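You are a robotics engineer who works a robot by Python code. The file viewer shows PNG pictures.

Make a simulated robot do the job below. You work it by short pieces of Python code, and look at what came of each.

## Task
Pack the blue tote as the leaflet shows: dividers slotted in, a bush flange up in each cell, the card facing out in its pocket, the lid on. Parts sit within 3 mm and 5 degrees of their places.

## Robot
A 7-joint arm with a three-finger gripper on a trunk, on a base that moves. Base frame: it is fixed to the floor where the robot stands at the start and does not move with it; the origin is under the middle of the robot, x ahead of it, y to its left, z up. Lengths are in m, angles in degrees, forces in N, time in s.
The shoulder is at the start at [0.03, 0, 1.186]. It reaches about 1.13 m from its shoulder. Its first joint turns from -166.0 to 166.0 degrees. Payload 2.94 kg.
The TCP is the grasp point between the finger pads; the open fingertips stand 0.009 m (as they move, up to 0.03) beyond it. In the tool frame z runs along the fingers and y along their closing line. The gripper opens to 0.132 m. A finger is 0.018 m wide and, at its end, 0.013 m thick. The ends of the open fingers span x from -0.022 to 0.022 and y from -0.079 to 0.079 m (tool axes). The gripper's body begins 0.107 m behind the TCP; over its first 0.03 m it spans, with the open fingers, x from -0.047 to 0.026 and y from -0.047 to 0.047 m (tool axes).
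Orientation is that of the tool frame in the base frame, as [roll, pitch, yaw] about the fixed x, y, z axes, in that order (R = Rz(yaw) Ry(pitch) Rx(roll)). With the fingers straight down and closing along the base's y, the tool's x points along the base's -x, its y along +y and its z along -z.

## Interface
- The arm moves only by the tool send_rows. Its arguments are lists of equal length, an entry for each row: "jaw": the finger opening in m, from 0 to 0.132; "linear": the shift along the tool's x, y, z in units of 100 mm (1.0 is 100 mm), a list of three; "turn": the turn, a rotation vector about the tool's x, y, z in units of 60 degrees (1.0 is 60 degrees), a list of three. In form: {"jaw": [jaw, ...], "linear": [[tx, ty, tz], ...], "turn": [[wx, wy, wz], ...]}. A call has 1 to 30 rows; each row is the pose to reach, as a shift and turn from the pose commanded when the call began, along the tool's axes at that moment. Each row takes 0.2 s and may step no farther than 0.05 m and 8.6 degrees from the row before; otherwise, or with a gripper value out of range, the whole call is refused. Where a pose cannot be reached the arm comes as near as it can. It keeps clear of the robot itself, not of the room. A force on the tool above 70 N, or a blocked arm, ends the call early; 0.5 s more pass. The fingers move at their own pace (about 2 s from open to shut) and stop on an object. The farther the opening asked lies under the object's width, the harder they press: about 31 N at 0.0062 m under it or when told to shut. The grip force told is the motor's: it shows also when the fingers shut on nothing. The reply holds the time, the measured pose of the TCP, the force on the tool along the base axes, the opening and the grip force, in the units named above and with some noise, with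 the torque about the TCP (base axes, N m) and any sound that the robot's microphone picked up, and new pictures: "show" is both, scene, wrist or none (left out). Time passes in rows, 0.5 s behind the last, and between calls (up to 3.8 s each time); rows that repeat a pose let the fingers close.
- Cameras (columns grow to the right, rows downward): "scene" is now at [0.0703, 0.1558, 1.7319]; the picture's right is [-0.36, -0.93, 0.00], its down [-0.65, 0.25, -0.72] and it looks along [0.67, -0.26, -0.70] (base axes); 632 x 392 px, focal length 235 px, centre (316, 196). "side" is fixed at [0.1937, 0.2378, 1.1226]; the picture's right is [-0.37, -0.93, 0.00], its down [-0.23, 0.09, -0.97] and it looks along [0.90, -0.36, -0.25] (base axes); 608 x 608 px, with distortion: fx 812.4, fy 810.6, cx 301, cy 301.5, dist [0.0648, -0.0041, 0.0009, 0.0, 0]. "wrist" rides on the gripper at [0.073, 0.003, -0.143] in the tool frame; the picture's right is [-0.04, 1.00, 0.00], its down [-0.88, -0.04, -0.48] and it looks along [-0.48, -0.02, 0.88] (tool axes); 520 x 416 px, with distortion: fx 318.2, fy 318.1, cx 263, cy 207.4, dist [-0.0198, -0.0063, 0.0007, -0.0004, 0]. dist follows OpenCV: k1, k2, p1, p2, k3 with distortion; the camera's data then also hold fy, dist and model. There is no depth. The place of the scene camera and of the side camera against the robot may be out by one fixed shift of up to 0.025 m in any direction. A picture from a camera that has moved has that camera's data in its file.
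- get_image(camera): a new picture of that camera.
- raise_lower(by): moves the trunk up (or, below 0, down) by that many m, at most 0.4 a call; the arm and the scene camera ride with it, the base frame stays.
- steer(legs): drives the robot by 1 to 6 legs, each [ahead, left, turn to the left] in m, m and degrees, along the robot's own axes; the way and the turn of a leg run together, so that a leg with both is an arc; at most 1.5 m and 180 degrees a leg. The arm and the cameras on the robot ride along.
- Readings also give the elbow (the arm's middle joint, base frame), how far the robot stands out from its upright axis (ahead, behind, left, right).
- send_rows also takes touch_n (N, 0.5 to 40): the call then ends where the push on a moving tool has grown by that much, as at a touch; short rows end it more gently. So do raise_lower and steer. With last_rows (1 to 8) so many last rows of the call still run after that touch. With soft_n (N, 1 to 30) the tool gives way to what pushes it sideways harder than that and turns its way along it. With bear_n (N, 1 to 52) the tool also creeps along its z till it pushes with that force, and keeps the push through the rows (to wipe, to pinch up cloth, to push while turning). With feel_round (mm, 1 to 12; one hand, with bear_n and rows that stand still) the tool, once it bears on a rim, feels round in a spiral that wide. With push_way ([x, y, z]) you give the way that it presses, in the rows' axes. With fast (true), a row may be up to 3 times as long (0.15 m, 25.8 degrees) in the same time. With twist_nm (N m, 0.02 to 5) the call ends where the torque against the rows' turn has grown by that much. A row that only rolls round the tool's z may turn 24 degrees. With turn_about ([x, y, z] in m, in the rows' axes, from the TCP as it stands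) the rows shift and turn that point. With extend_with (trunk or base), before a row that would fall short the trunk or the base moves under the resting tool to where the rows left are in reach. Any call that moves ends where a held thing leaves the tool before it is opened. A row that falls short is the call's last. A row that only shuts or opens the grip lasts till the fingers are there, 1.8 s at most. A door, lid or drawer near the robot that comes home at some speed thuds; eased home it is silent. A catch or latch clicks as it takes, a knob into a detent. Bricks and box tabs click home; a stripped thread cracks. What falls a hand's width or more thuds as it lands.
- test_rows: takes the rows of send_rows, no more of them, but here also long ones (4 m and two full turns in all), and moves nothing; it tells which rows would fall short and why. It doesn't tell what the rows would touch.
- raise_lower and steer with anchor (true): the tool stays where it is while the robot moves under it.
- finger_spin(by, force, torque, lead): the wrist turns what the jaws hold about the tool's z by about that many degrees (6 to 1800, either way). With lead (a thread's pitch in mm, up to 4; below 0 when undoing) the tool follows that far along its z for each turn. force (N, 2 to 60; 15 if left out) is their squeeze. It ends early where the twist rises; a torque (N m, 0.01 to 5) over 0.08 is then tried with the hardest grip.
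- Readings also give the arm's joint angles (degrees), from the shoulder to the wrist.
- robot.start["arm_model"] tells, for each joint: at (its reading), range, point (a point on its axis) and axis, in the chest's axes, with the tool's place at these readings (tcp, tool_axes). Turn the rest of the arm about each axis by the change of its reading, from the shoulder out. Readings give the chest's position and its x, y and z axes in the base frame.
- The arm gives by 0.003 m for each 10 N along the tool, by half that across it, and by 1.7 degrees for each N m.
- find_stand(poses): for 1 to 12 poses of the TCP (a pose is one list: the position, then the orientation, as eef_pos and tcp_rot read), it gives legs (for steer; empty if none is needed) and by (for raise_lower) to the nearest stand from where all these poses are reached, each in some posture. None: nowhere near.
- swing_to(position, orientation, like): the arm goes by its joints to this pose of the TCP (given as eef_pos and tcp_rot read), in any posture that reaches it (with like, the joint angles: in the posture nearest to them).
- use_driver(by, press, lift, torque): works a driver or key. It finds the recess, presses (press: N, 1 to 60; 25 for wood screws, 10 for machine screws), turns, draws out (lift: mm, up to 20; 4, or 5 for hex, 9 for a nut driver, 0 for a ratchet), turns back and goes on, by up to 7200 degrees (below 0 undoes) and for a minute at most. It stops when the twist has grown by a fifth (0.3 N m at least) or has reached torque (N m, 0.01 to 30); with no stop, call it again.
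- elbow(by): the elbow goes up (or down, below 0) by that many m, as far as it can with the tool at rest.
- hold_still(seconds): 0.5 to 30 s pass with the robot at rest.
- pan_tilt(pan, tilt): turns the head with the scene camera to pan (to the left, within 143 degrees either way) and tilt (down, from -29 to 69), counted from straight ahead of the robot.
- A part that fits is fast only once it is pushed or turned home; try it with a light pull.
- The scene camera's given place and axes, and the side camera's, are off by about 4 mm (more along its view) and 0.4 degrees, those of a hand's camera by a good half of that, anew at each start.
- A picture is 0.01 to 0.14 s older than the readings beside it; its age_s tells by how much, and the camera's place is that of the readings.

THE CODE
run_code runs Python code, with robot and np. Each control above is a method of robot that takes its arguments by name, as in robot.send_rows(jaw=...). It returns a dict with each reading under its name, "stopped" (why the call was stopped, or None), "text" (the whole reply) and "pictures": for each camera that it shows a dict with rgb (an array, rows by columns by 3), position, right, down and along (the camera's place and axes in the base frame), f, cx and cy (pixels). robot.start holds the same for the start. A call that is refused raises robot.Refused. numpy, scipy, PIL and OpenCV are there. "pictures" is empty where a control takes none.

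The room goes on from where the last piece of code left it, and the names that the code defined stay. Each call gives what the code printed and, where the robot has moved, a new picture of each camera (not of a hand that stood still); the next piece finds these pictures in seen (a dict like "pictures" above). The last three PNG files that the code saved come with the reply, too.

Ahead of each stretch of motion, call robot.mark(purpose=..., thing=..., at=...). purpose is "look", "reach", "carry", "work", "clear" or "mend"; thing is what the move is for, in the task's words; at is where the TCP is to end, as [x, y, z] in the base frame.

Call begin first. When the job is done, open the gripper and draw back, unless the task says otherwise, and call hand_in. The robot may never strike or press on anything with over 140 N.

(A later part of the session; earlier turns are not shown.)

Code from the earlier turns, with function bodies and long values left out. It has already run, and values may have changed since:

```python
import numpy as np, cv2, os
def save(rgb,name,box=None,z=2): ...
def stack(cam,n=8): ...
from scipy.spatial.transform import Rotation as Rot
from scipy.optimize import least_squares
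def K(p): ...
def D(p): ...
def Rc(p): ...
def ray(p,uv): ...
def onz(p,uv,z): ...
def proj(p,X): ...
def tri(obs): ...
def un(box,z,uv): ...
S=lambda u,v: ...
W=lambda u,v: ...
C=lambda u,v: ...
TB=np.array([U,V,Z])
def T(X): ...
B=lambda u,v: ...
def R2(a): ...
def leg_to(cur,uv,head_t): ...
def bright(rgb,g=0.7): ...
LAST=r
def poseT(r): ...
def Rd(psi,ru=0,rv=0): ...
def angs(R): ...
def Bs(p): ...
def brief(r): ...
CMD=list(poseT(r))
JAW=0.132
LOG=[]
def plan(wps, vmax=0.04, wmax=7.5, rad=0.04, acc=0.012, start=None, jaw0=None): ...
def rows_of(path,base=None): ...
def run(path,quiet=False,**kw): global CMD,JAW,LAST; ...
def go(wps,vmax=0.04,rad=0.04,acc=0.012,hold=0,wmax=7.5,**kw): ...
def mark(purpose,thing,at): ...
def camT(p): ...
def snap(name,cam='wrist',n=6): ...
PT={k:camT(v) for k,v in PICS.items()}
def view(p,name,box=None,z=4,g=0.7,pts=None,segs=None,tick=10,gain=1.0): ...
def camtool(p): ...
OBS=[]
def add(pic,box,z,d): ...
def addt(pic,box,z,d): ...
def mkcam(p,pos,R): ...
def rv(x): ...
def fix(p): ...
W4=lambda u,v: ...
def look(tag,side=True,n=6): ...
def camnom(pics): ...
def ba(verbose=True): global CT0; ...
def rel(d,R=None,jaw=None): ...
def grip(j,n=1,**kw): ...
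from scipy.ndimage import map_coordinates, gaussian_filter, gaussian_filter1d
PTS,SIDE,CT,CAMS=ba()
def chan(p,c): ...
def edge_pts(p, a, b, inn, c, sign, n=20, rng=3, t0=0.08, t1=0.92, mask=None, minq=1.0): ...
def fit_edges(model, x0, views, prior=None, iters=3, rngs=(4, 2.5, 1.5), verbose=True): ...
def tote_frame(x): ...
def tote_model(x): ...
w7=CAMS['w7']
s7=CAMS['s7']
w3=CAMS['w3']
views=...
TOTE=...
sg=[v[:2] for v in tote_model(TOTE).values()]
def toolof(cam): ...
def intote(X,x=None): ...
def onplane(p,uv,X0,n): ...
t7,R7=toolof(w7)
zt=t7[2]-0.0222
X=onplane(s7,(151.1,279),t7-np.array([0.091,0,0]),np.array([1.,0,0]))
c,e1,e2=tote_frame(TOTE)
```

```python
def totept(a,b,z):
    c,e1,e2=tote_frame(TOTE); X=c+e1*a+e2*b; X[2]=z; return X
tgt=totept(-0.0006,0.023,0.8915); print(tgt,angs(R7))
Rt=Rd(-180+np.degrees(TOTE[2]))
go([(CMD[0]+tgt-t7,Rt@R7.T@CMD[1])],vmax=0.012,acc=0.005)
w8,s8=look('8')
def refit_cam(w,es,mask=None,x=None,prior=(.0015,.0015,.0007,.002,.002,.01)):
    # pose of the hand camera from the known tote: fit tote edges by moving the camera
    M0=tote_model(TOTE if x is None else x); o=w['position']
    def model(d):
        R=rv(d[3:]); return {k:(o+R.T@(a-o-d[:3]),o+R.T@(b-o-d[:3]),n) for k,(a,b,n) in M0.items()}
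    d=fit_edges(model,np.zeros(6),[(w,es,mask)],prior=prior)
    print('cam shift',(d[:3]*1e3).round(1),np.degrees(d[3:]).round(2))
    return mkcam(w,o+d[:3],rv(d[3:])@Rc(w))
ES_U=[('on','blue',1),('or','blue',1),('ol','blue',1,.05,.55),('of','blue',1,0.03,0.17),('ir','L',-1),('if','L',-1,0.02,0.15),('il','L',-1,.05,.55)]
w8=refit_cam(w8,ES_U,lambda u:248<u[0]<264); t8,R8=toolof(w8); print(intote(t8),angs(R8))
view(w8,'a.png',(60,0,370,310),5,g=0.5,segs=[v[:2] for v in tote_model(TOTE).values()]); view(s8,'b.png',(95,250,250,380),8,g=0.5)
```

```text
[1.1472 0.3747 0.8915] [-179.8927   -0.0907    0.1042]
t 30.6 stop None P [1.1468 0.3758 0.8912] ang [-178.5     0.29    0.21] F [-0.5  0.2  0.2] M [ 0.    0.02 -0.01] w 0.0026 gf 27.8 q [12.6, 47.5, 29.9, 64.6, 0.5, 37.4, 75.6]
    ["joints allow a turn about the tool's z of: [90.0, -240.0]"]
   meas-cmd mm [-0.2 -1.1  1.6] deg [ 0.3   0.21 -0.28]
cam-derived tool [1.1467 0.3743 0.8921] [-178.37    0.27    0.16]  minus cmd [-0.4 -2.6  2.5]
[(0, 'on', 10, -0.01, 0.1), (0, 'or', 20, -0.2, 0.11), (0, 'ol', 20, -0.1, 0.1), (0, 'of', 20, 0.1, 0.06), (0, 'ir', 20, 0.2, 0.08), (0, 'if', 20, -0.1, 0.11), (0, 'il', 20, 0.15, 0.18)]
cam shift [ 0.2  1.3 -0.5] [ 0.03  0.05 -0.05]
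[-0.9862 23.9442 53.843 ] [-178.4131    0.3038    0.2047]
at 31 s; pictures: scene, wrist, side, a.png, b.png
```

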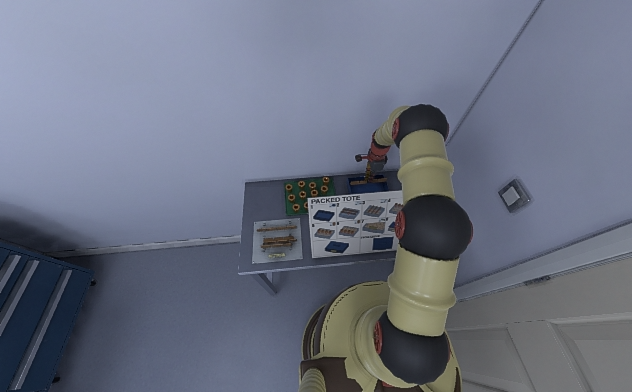

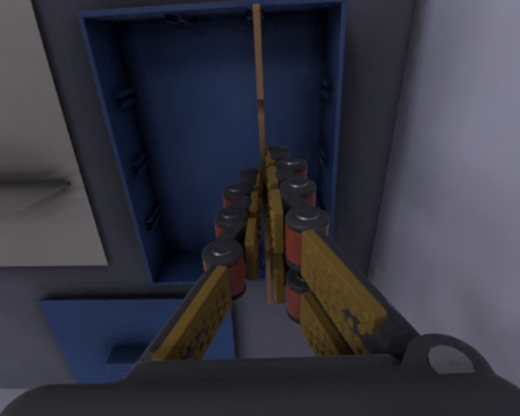

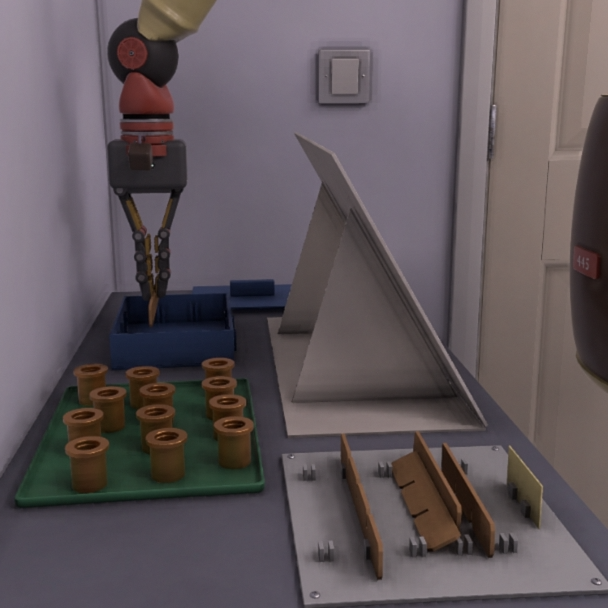

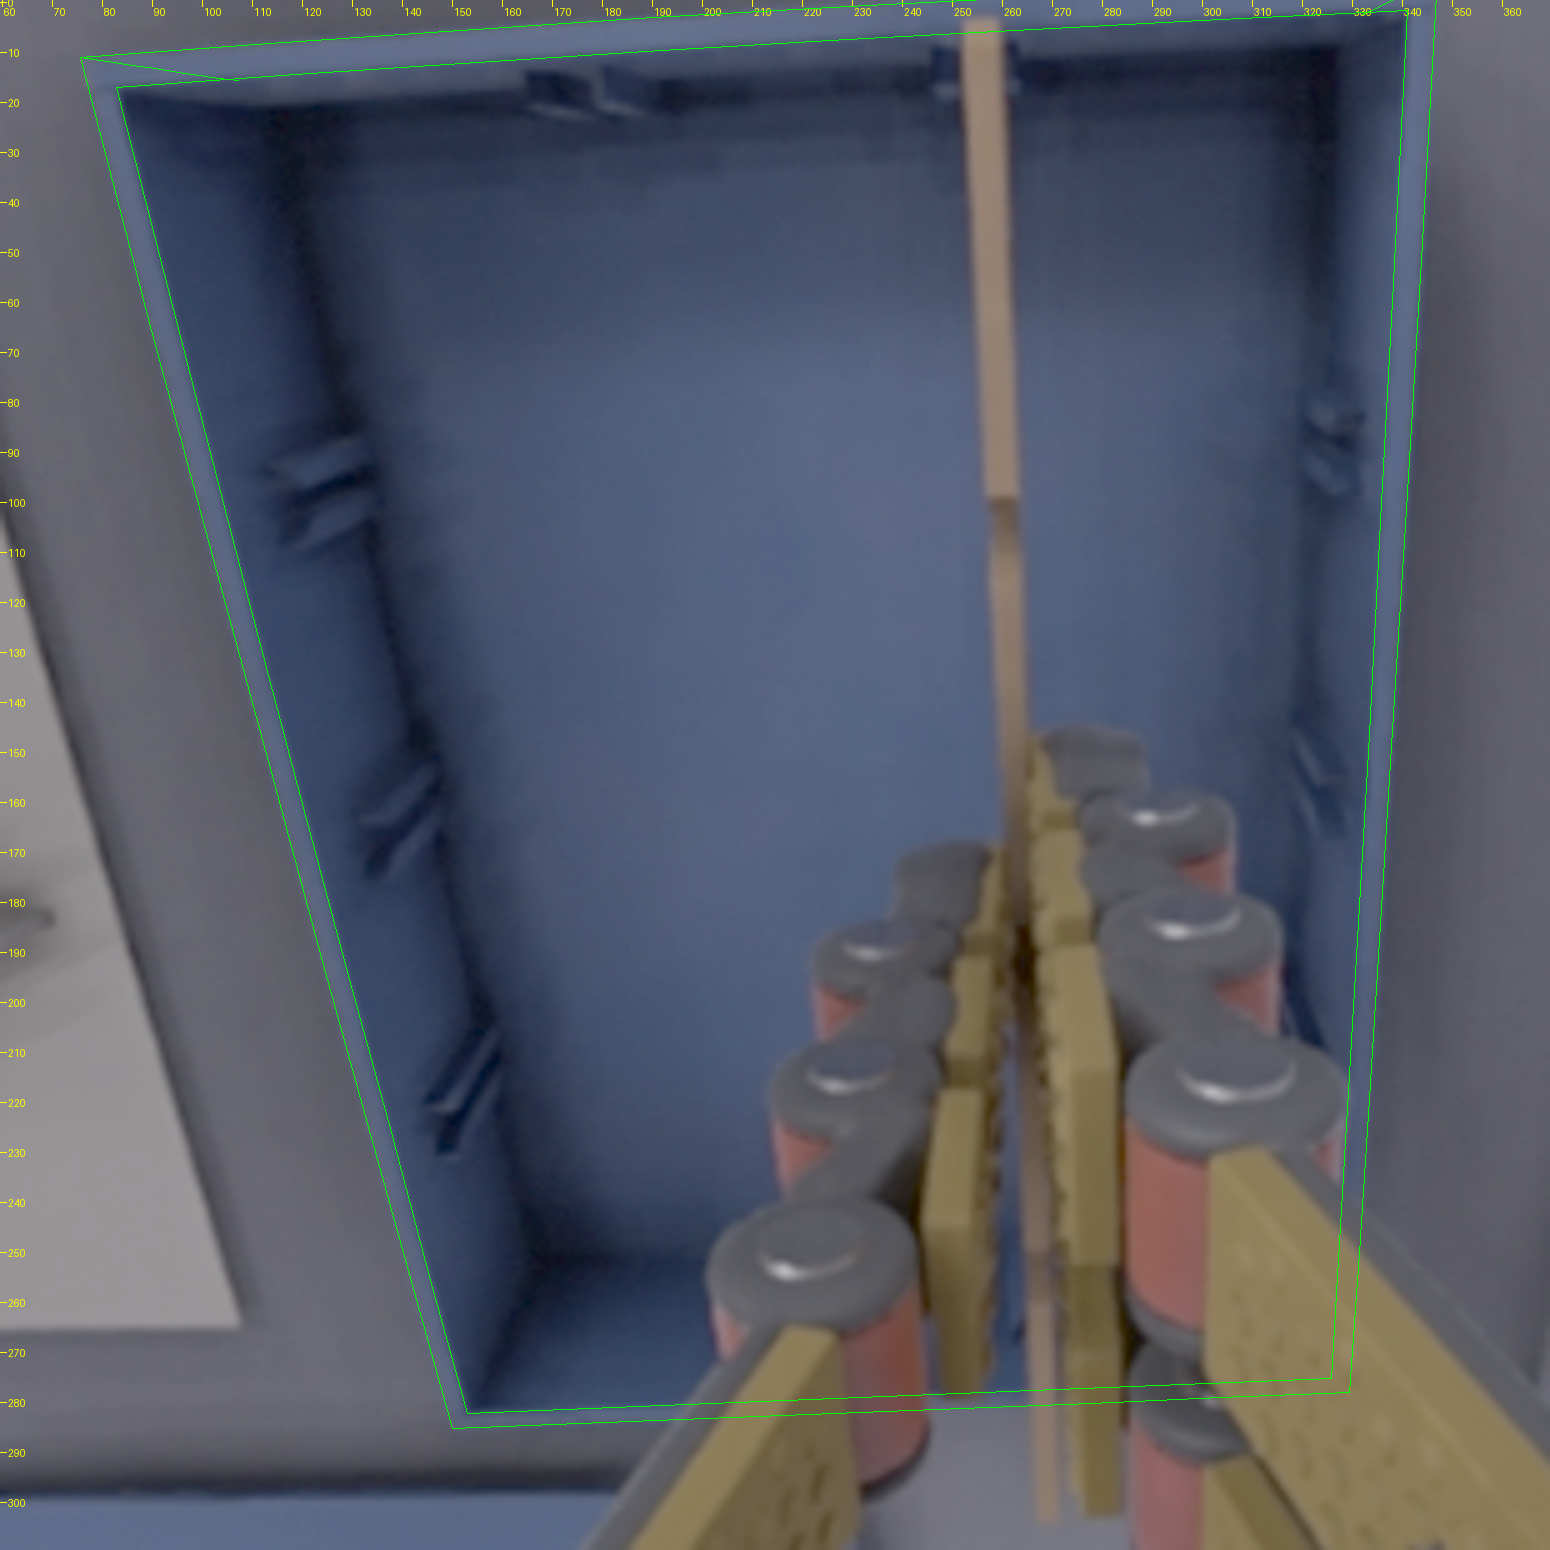

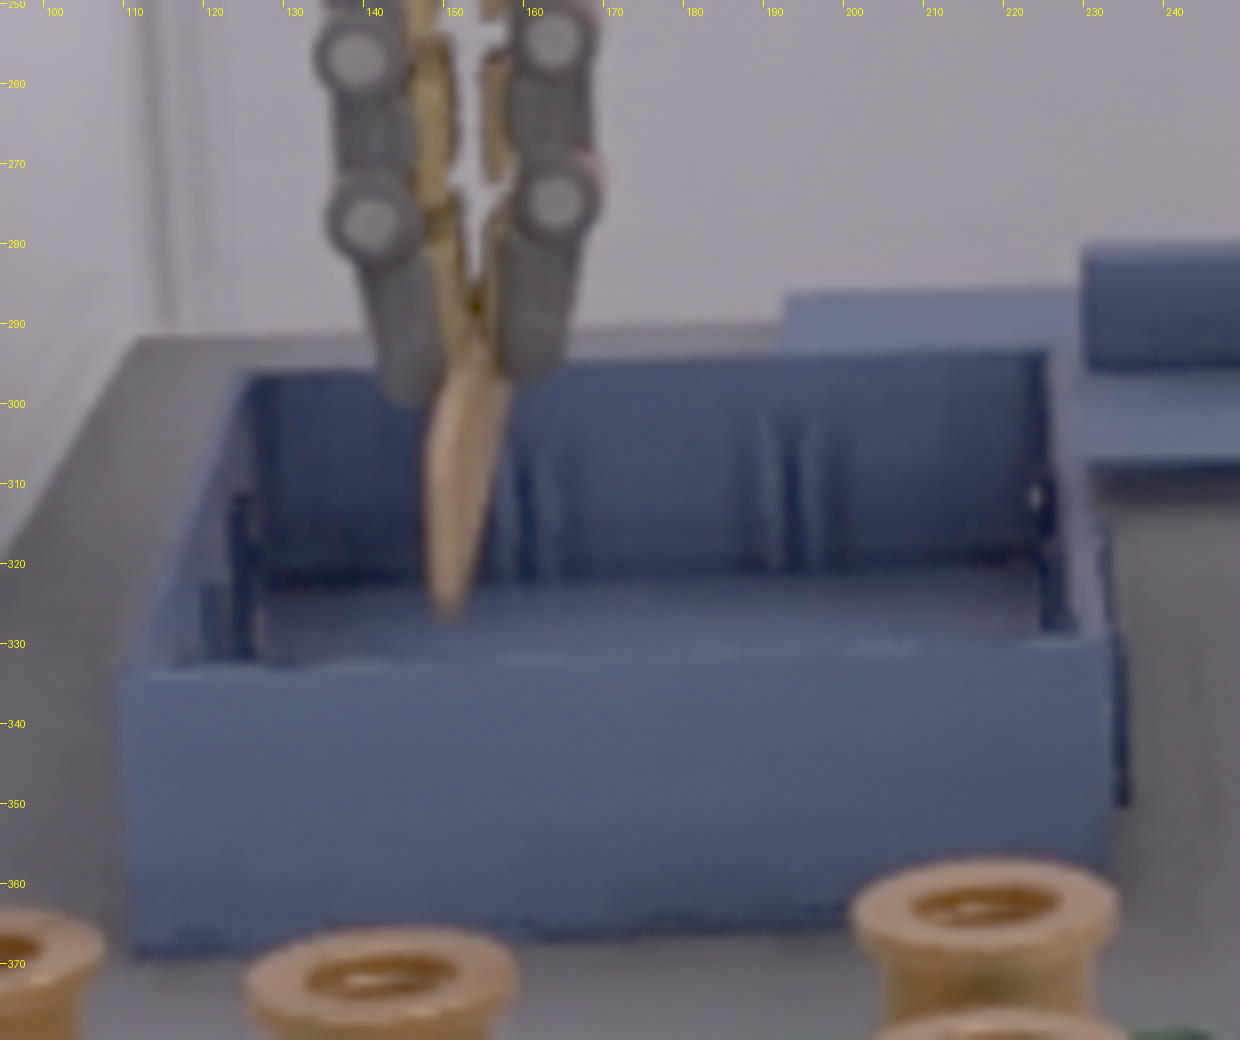

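```python
Rn=rv(np.radians([-0.2,-0.15,0.3]))@CMD[1]
mark('work','long divider',totept(0,0.023,0.845))
r=go([rel([0.0005,-0.001,-0.006],Rn),rel([0.0005,-0.001,-0.0485])],vmax=0.005,acc=0.003,rad=0.002,touch_n=4)
w9,s9=look('9')
w9=refit_cam(w9,ES_U,lambda u:248<u[0]<264); t9,R9=toolof(w9); print(t9,intote(t9),angs(R9))
view(w9,'a.png',(0,0,400,340),4,g=0.5,segs=[v[:2] for v in tote_model(TOTE).values()]); view(s9,'b.png',(95,250,250,380),8,g=0.5)
```

```text
t 31.9 stop stopped in row 4: the force on the tool changed by as much as was asked; the commanded pose now lies on the row's line, as far along as the tool got P [1.1473 0.3743 0.8833] ang [-177.9     0.09    0.4 ] F [-1.   0.2 -0.6] M [-0.   -0.02  0.01] w 0.0026 gf 28.1 q [12.7, 48.5, 29.9, 64.1, 0.5, 37.2, 74.9]
    ["joints allow a turn about the tool's z of: [90.0, -240.0]", "stopped in row 4: the force on the tool changed by as much as was asked; the commanded pose now lies on the row's line, as far along as the tool got"]
   meas-cmd mm [0. 0. 0.] deg [0. 0. 0.]
cam-derived tool [1.1478 0.3747 0.8834] [-177.92    0.12    0.24]  minus cmd [0.5 0.4 0.1]
[(0, 'on', 5, 0.01, 0.12), (0, 'or', 20, -0.1, 0.09), (0, 'ol', 20, -0.2, 0.07), (0, 'of', 20, 0.2, 0.09), (0, 'ir', 20, 0.2, 0.06), (0, 'if', 20, -0.2, 0.15), (0, 'il', 20, 0.2, 0.13)]
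cam shift [-0.4 -0.3 -0.2] [0.   0.06 0.04]
[1.1472 0.3745 0.8831] [-0.6415 22.8231 45.358 ] [-177.8813    0.1168    0.3021]
at 32 s; pictures: scene, wrist, side, a.png, b.png
```

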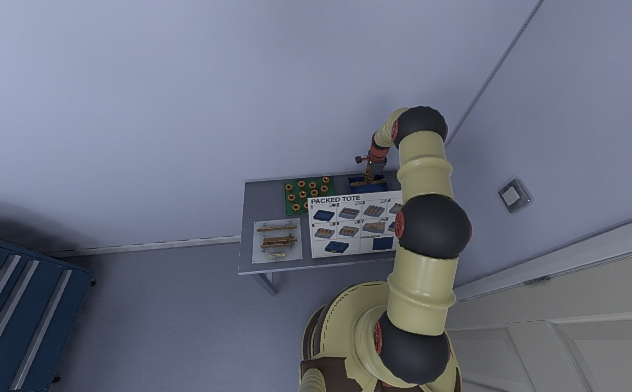

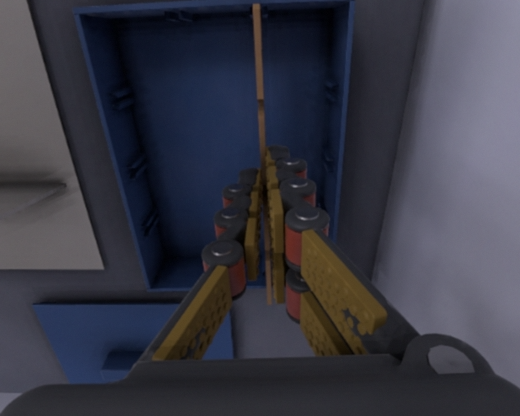

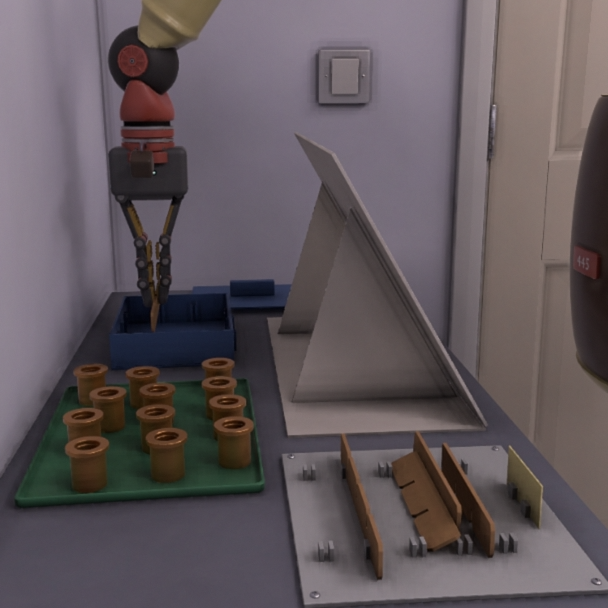

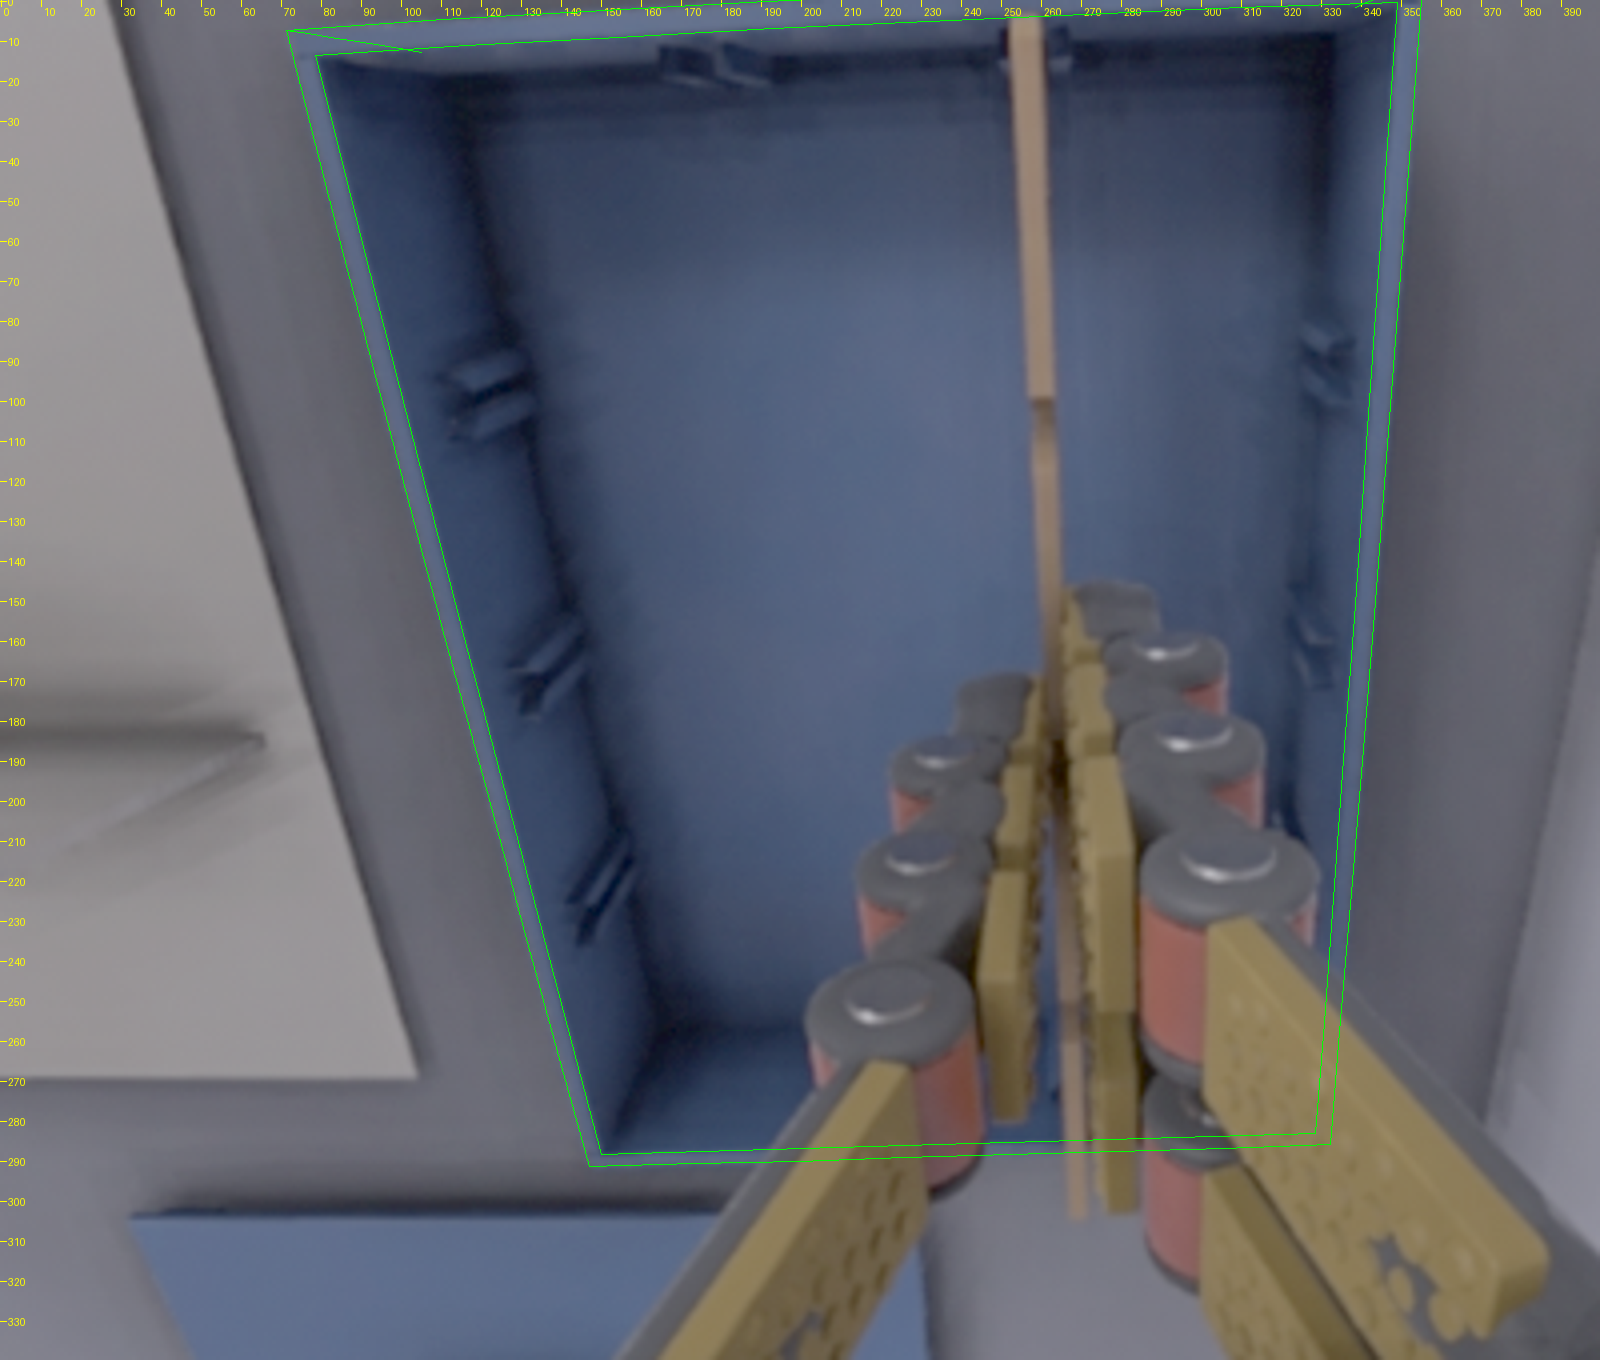

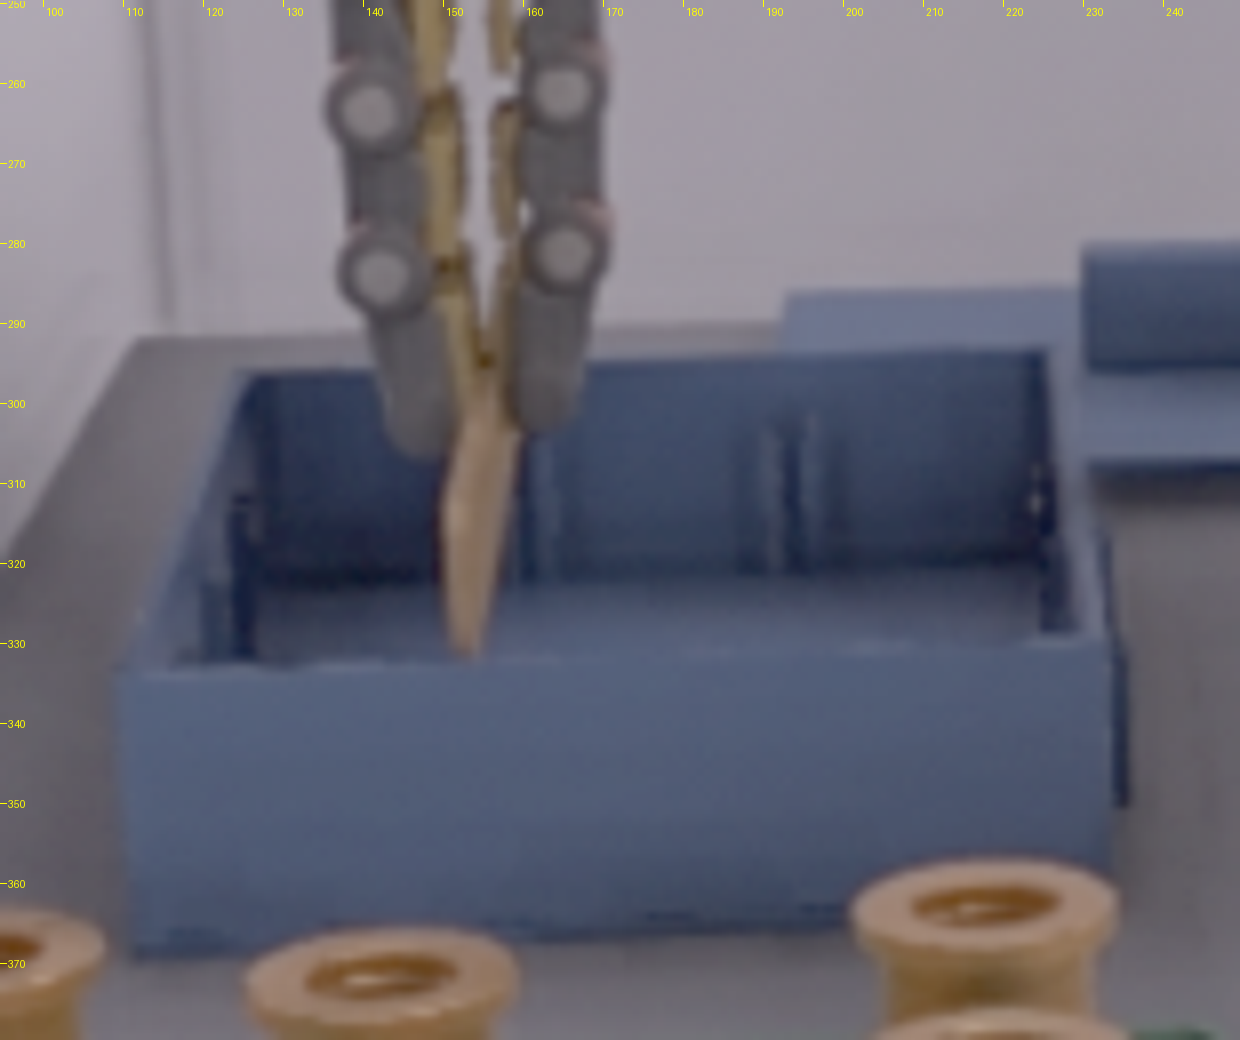

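```python
r=go([rel([-0.0006,0,-0.002]),rel([-0.0006,0,-0.041])],vmax=0.005,acc=0.003,rad=0.001,touch_n=6)
w9,s9=look('10')
ES_U2=[('or','blue',1),('ol','blue',1,.05,.6),('of','blue',1,0.03,0.25),('ir','L',-1),('if','L',-1,0.02,0.25),('il','L',-1,.05,.6)]
w9=refit_cam(w9,ES_U2,lambda u:248<u[0]<264); t9,R9=toolof(w9); print(t9,intote(t9),angs(R9))
view(w9,'a.png',(0,0,420,350),3.7,g=0.5,segs=[v[:2] for v in tote_model(TOTE).values()]); view(s9,'b.png',(95,250,250,380),8,g=0.5)
```

```text
t 34.6 stop stopped in row 10: the force on the tool changed by as much as was asked; the commanded pose now lies on the row's line, as far along as the tool got P [1.1476 0.3755 0.8463] ang [-177.9   -0.1    0.1] F [-0.   0.1  1.4] M [0.01 0.02 0.  ] w 0.0026 gf 28.7 q [12.6, 52.5, 29.9, 61.6, 0.2, 35.7, 75.3]
    ["joints allow a turn about the tool's z of: [90.0, -240.0]", "stopped in row 10: the force on the tool changed by as much as was asked; the commanded pose now lies on the row's line, as far along as the tool got"]
   meas-cmd mm [0. 0. 0.] deg [0. 0. 0.]
cam-derived tool [1.1482 0.3742 0.8471] [-177.94   -0.18    0.08]  minus cmd [ 0.7 -1.3  0.8]
[(0, 'or', 20, -0.19, 0.08), (0, 'ol', 20, -0.19, 0.08), (0, 'of', 13, 0.26, 0.32), (0, 'ir', 20, 0.21, 0.08), (0, 'if', 12, -0.04, 0.34), (0, 'il', 20, 0.21, 0.12)]
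cam shift [-1.3  1.  -0.7] [ 0.06  0.06 -0.12]
[1.1468 0.3752 0.8463] [-0.9917 23.4931  8.5335] [-178.0605   -0.1211    0.1392]
at 35 s; pictures: scene, wrist, side, a.png, b.png
```

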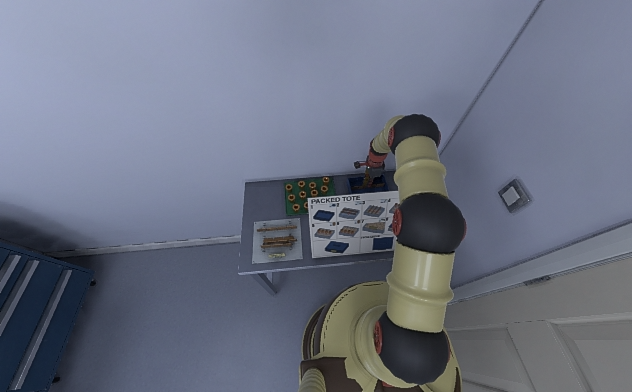

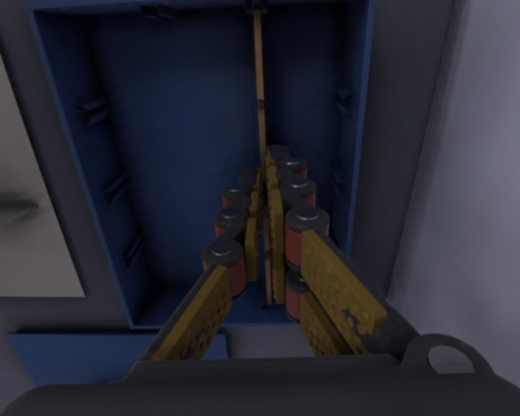

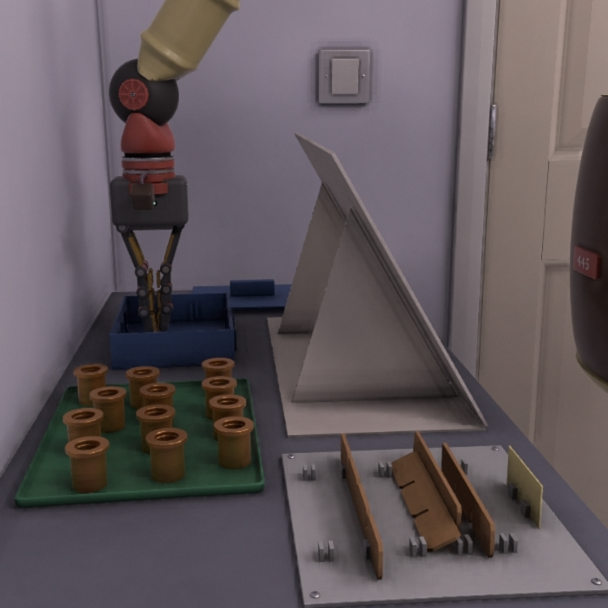

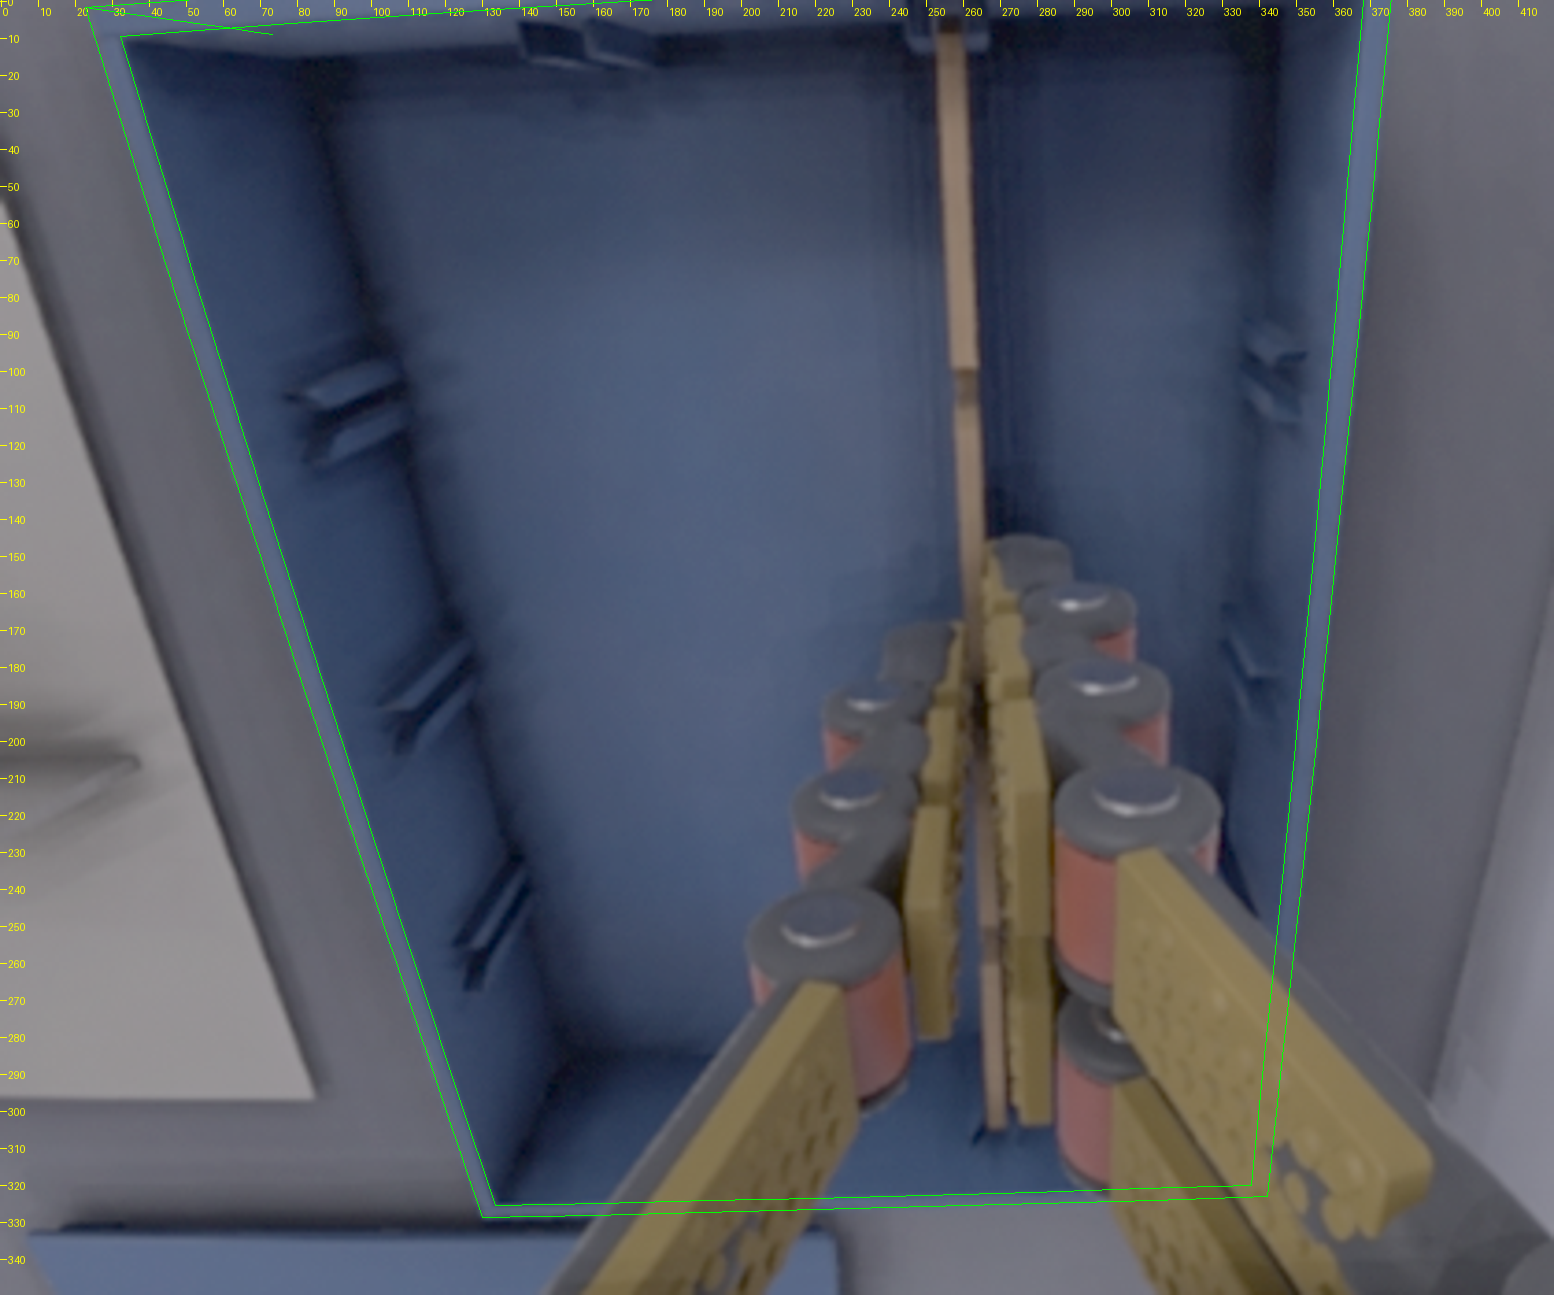

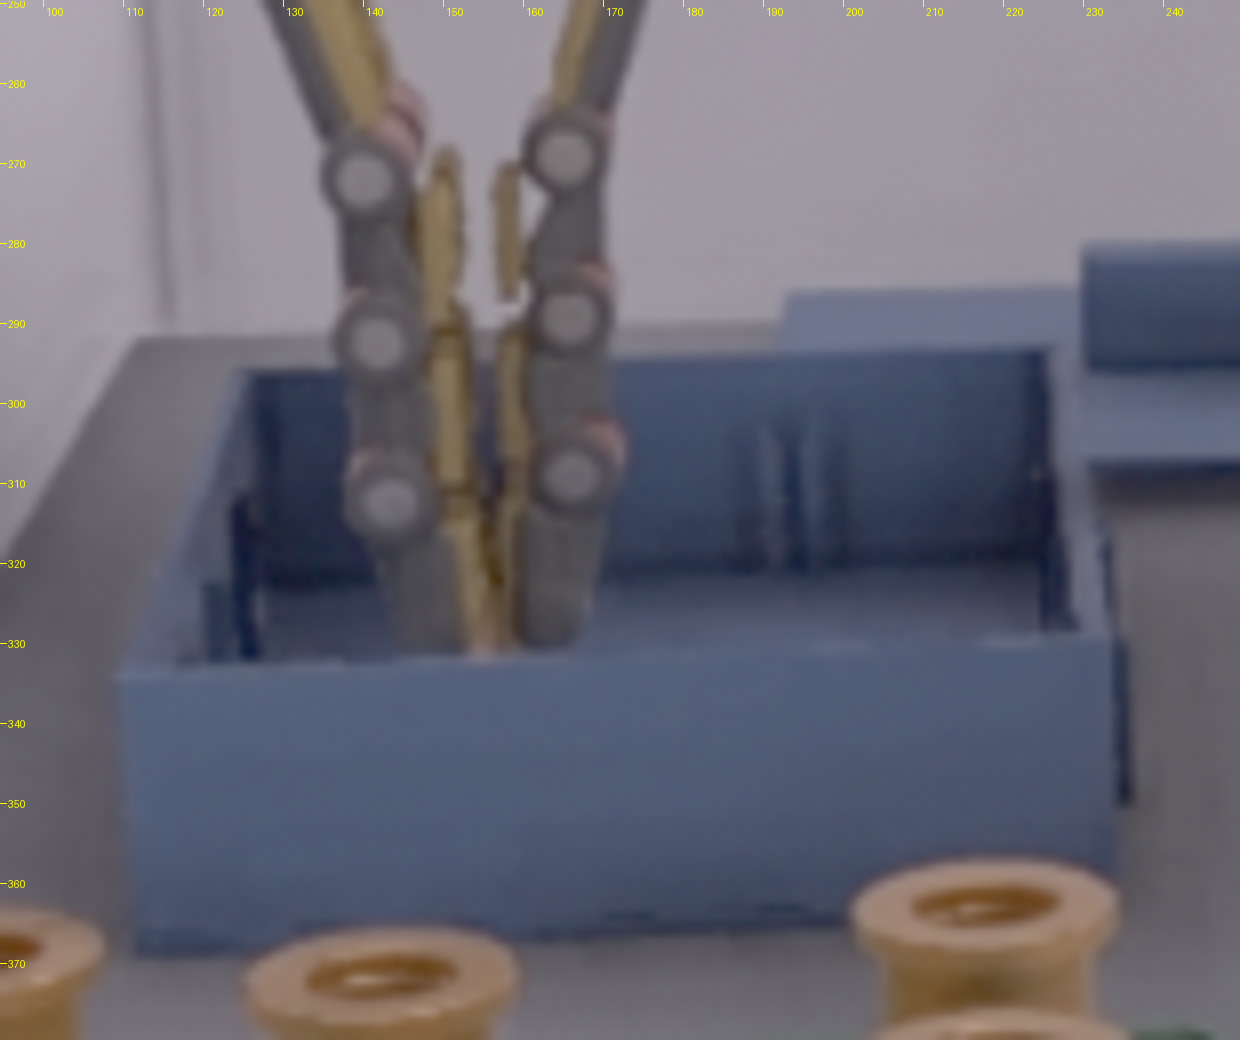

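```python
def run(path,quiet=False,**kw):
    global CMD,JAW,LAST
    import re
    while path:
        k=len(path) if len(path)<=30 else (len(path)+1)//2 if len(path)<=60 else 30
        part,path=path[:k],path[k:]
        off=OFFM.copy()
        r=robot.send_rows(**rows_of(part),**kw); LAST=r
        JAW=part[-1][2]
        if r['stopped']:
            pm=poseT(r)[0]-off; best=None; pts=[(CMD[0],CMD[1])]+[(a,b) for a,b,_ in part]
            for (a,Ra),(b,Rb) in zip(pts[:-1],pts[1:]):
                d=b-a; t=np.clip((pm-a)@d/max(d@d,1e-12),0,1); e=np.linalg.norm(a+t*d-pm)
                if best is None or e<best[0]: best=(e,a+t*d,rv(Rot.from_matrix(Rb@Ra.T).as_rotvec()*t)@Ra)
            CMD=[best[1],best[2]]; path=[]
        else:
            CMD=[part[-1][0].copy(),part[-1][1].copy()]; OFFM[:]=0.6*OFFM+0.4*(poseT(r)[0]-CMD[0])
        LOG.append((r,[CMD[0].copy(),CMD[1].copy()]))
    if not quiet:
        brief(r); p,R=poseT(r); print('   meas-cmd mm',np.round((p-CMD[0])*1e3,1),'deg',np.round(Rot.from_matrix(R@CMD[1].T).as_rotvec(degrees=True),2))
    return r
def brief(r):
    p,R=poseT(r)
    print('t',r['time'],'stop',(r['stopped'] or '')[:70],'P',p,'ang',np.round(angs(R),2),'F',np.round(TB@np.array(r['force']),1),'M',np.round(TB@np.array(r['wrist_torque']),2),'w',r['grip_width'],'gf',r['grip_force'],'q',r['joint angles'])
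    extra=[l for l in r['text'].split('\n') if l.split(':')[0] not in ('time','eef_pos','tcp_rot','force','wrist_torque','grip_width','grip_force','joint angles','elbow','trunk travel left (down, up)','robot x, y, heading','stands out','chest position','chest axes','head pan, tilt') and not l.startswith('joints allow') and not l.startswith('stopped in row')]
    if extra: print('   ',extra)
OFFM=np.zeros(3); CMD=[np.array([1.1473,0.3750,0.8465]),Rd(-177.97,-0.05,0.1)]
mark('clear','long divider',CMD[0]+[0,0,0.05])
grip(0.014,1)
mark('reach','second long divider',(0.6834,0.1857,0.846))
wps=[rel([0,0,0.065]),((0.76,0.33,0.915),),((0.6834,0.19,0.90),Rd(-180.2)),((0.6834,0.1857,0.874),)]
run(plan(wps,rad=0.05))
w,sd=look('11')
view(sd,'a.png',(310,380,440,590),7); view(w,'b.png',(0,0,400,330),4,tick=20)
```

```text
t 35.3 stop  P [1.1472 0.375  0.8466] ang [-177.9    -0.2     0.09] F [ 0.4 -0.2  0.2] M [ 0.01 -0.01  0.02] w 0.0138 gf 0.0 q [12.6, 52.4, 30.0, 61.7, 0.2, 35.8, 75.3]
    ['mean force: [0.04, -0.02, 0.0]']
   meas-cmd mm [-0.1 -0.   0.1] deg [-0.15 -0.01  0.07]
t 40.1 stop  P [0.6821 0.1852 0.8717] ang [-180.1   -0.2    0. ] F [ 0.2  0.1 -0.1] M [-0.02  0.02  0.02] w 0.0138 gf 0.0 q [-33.2, 36.3, 39.1, 79.7, 0.2, 24.7, 123.1]
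   meas-cmd mm [-1.3 -0.5 -2.3] deg [-0.2  0.   0.1]
cam-derived tool [0.6818 0.1851 0.8734] [-180.03   -0.29   -0.11]  minus cmd [-1.6 -0.6 -0.6]
at 40 s; pictures: scene, wrist, side, a.png, b.png
```

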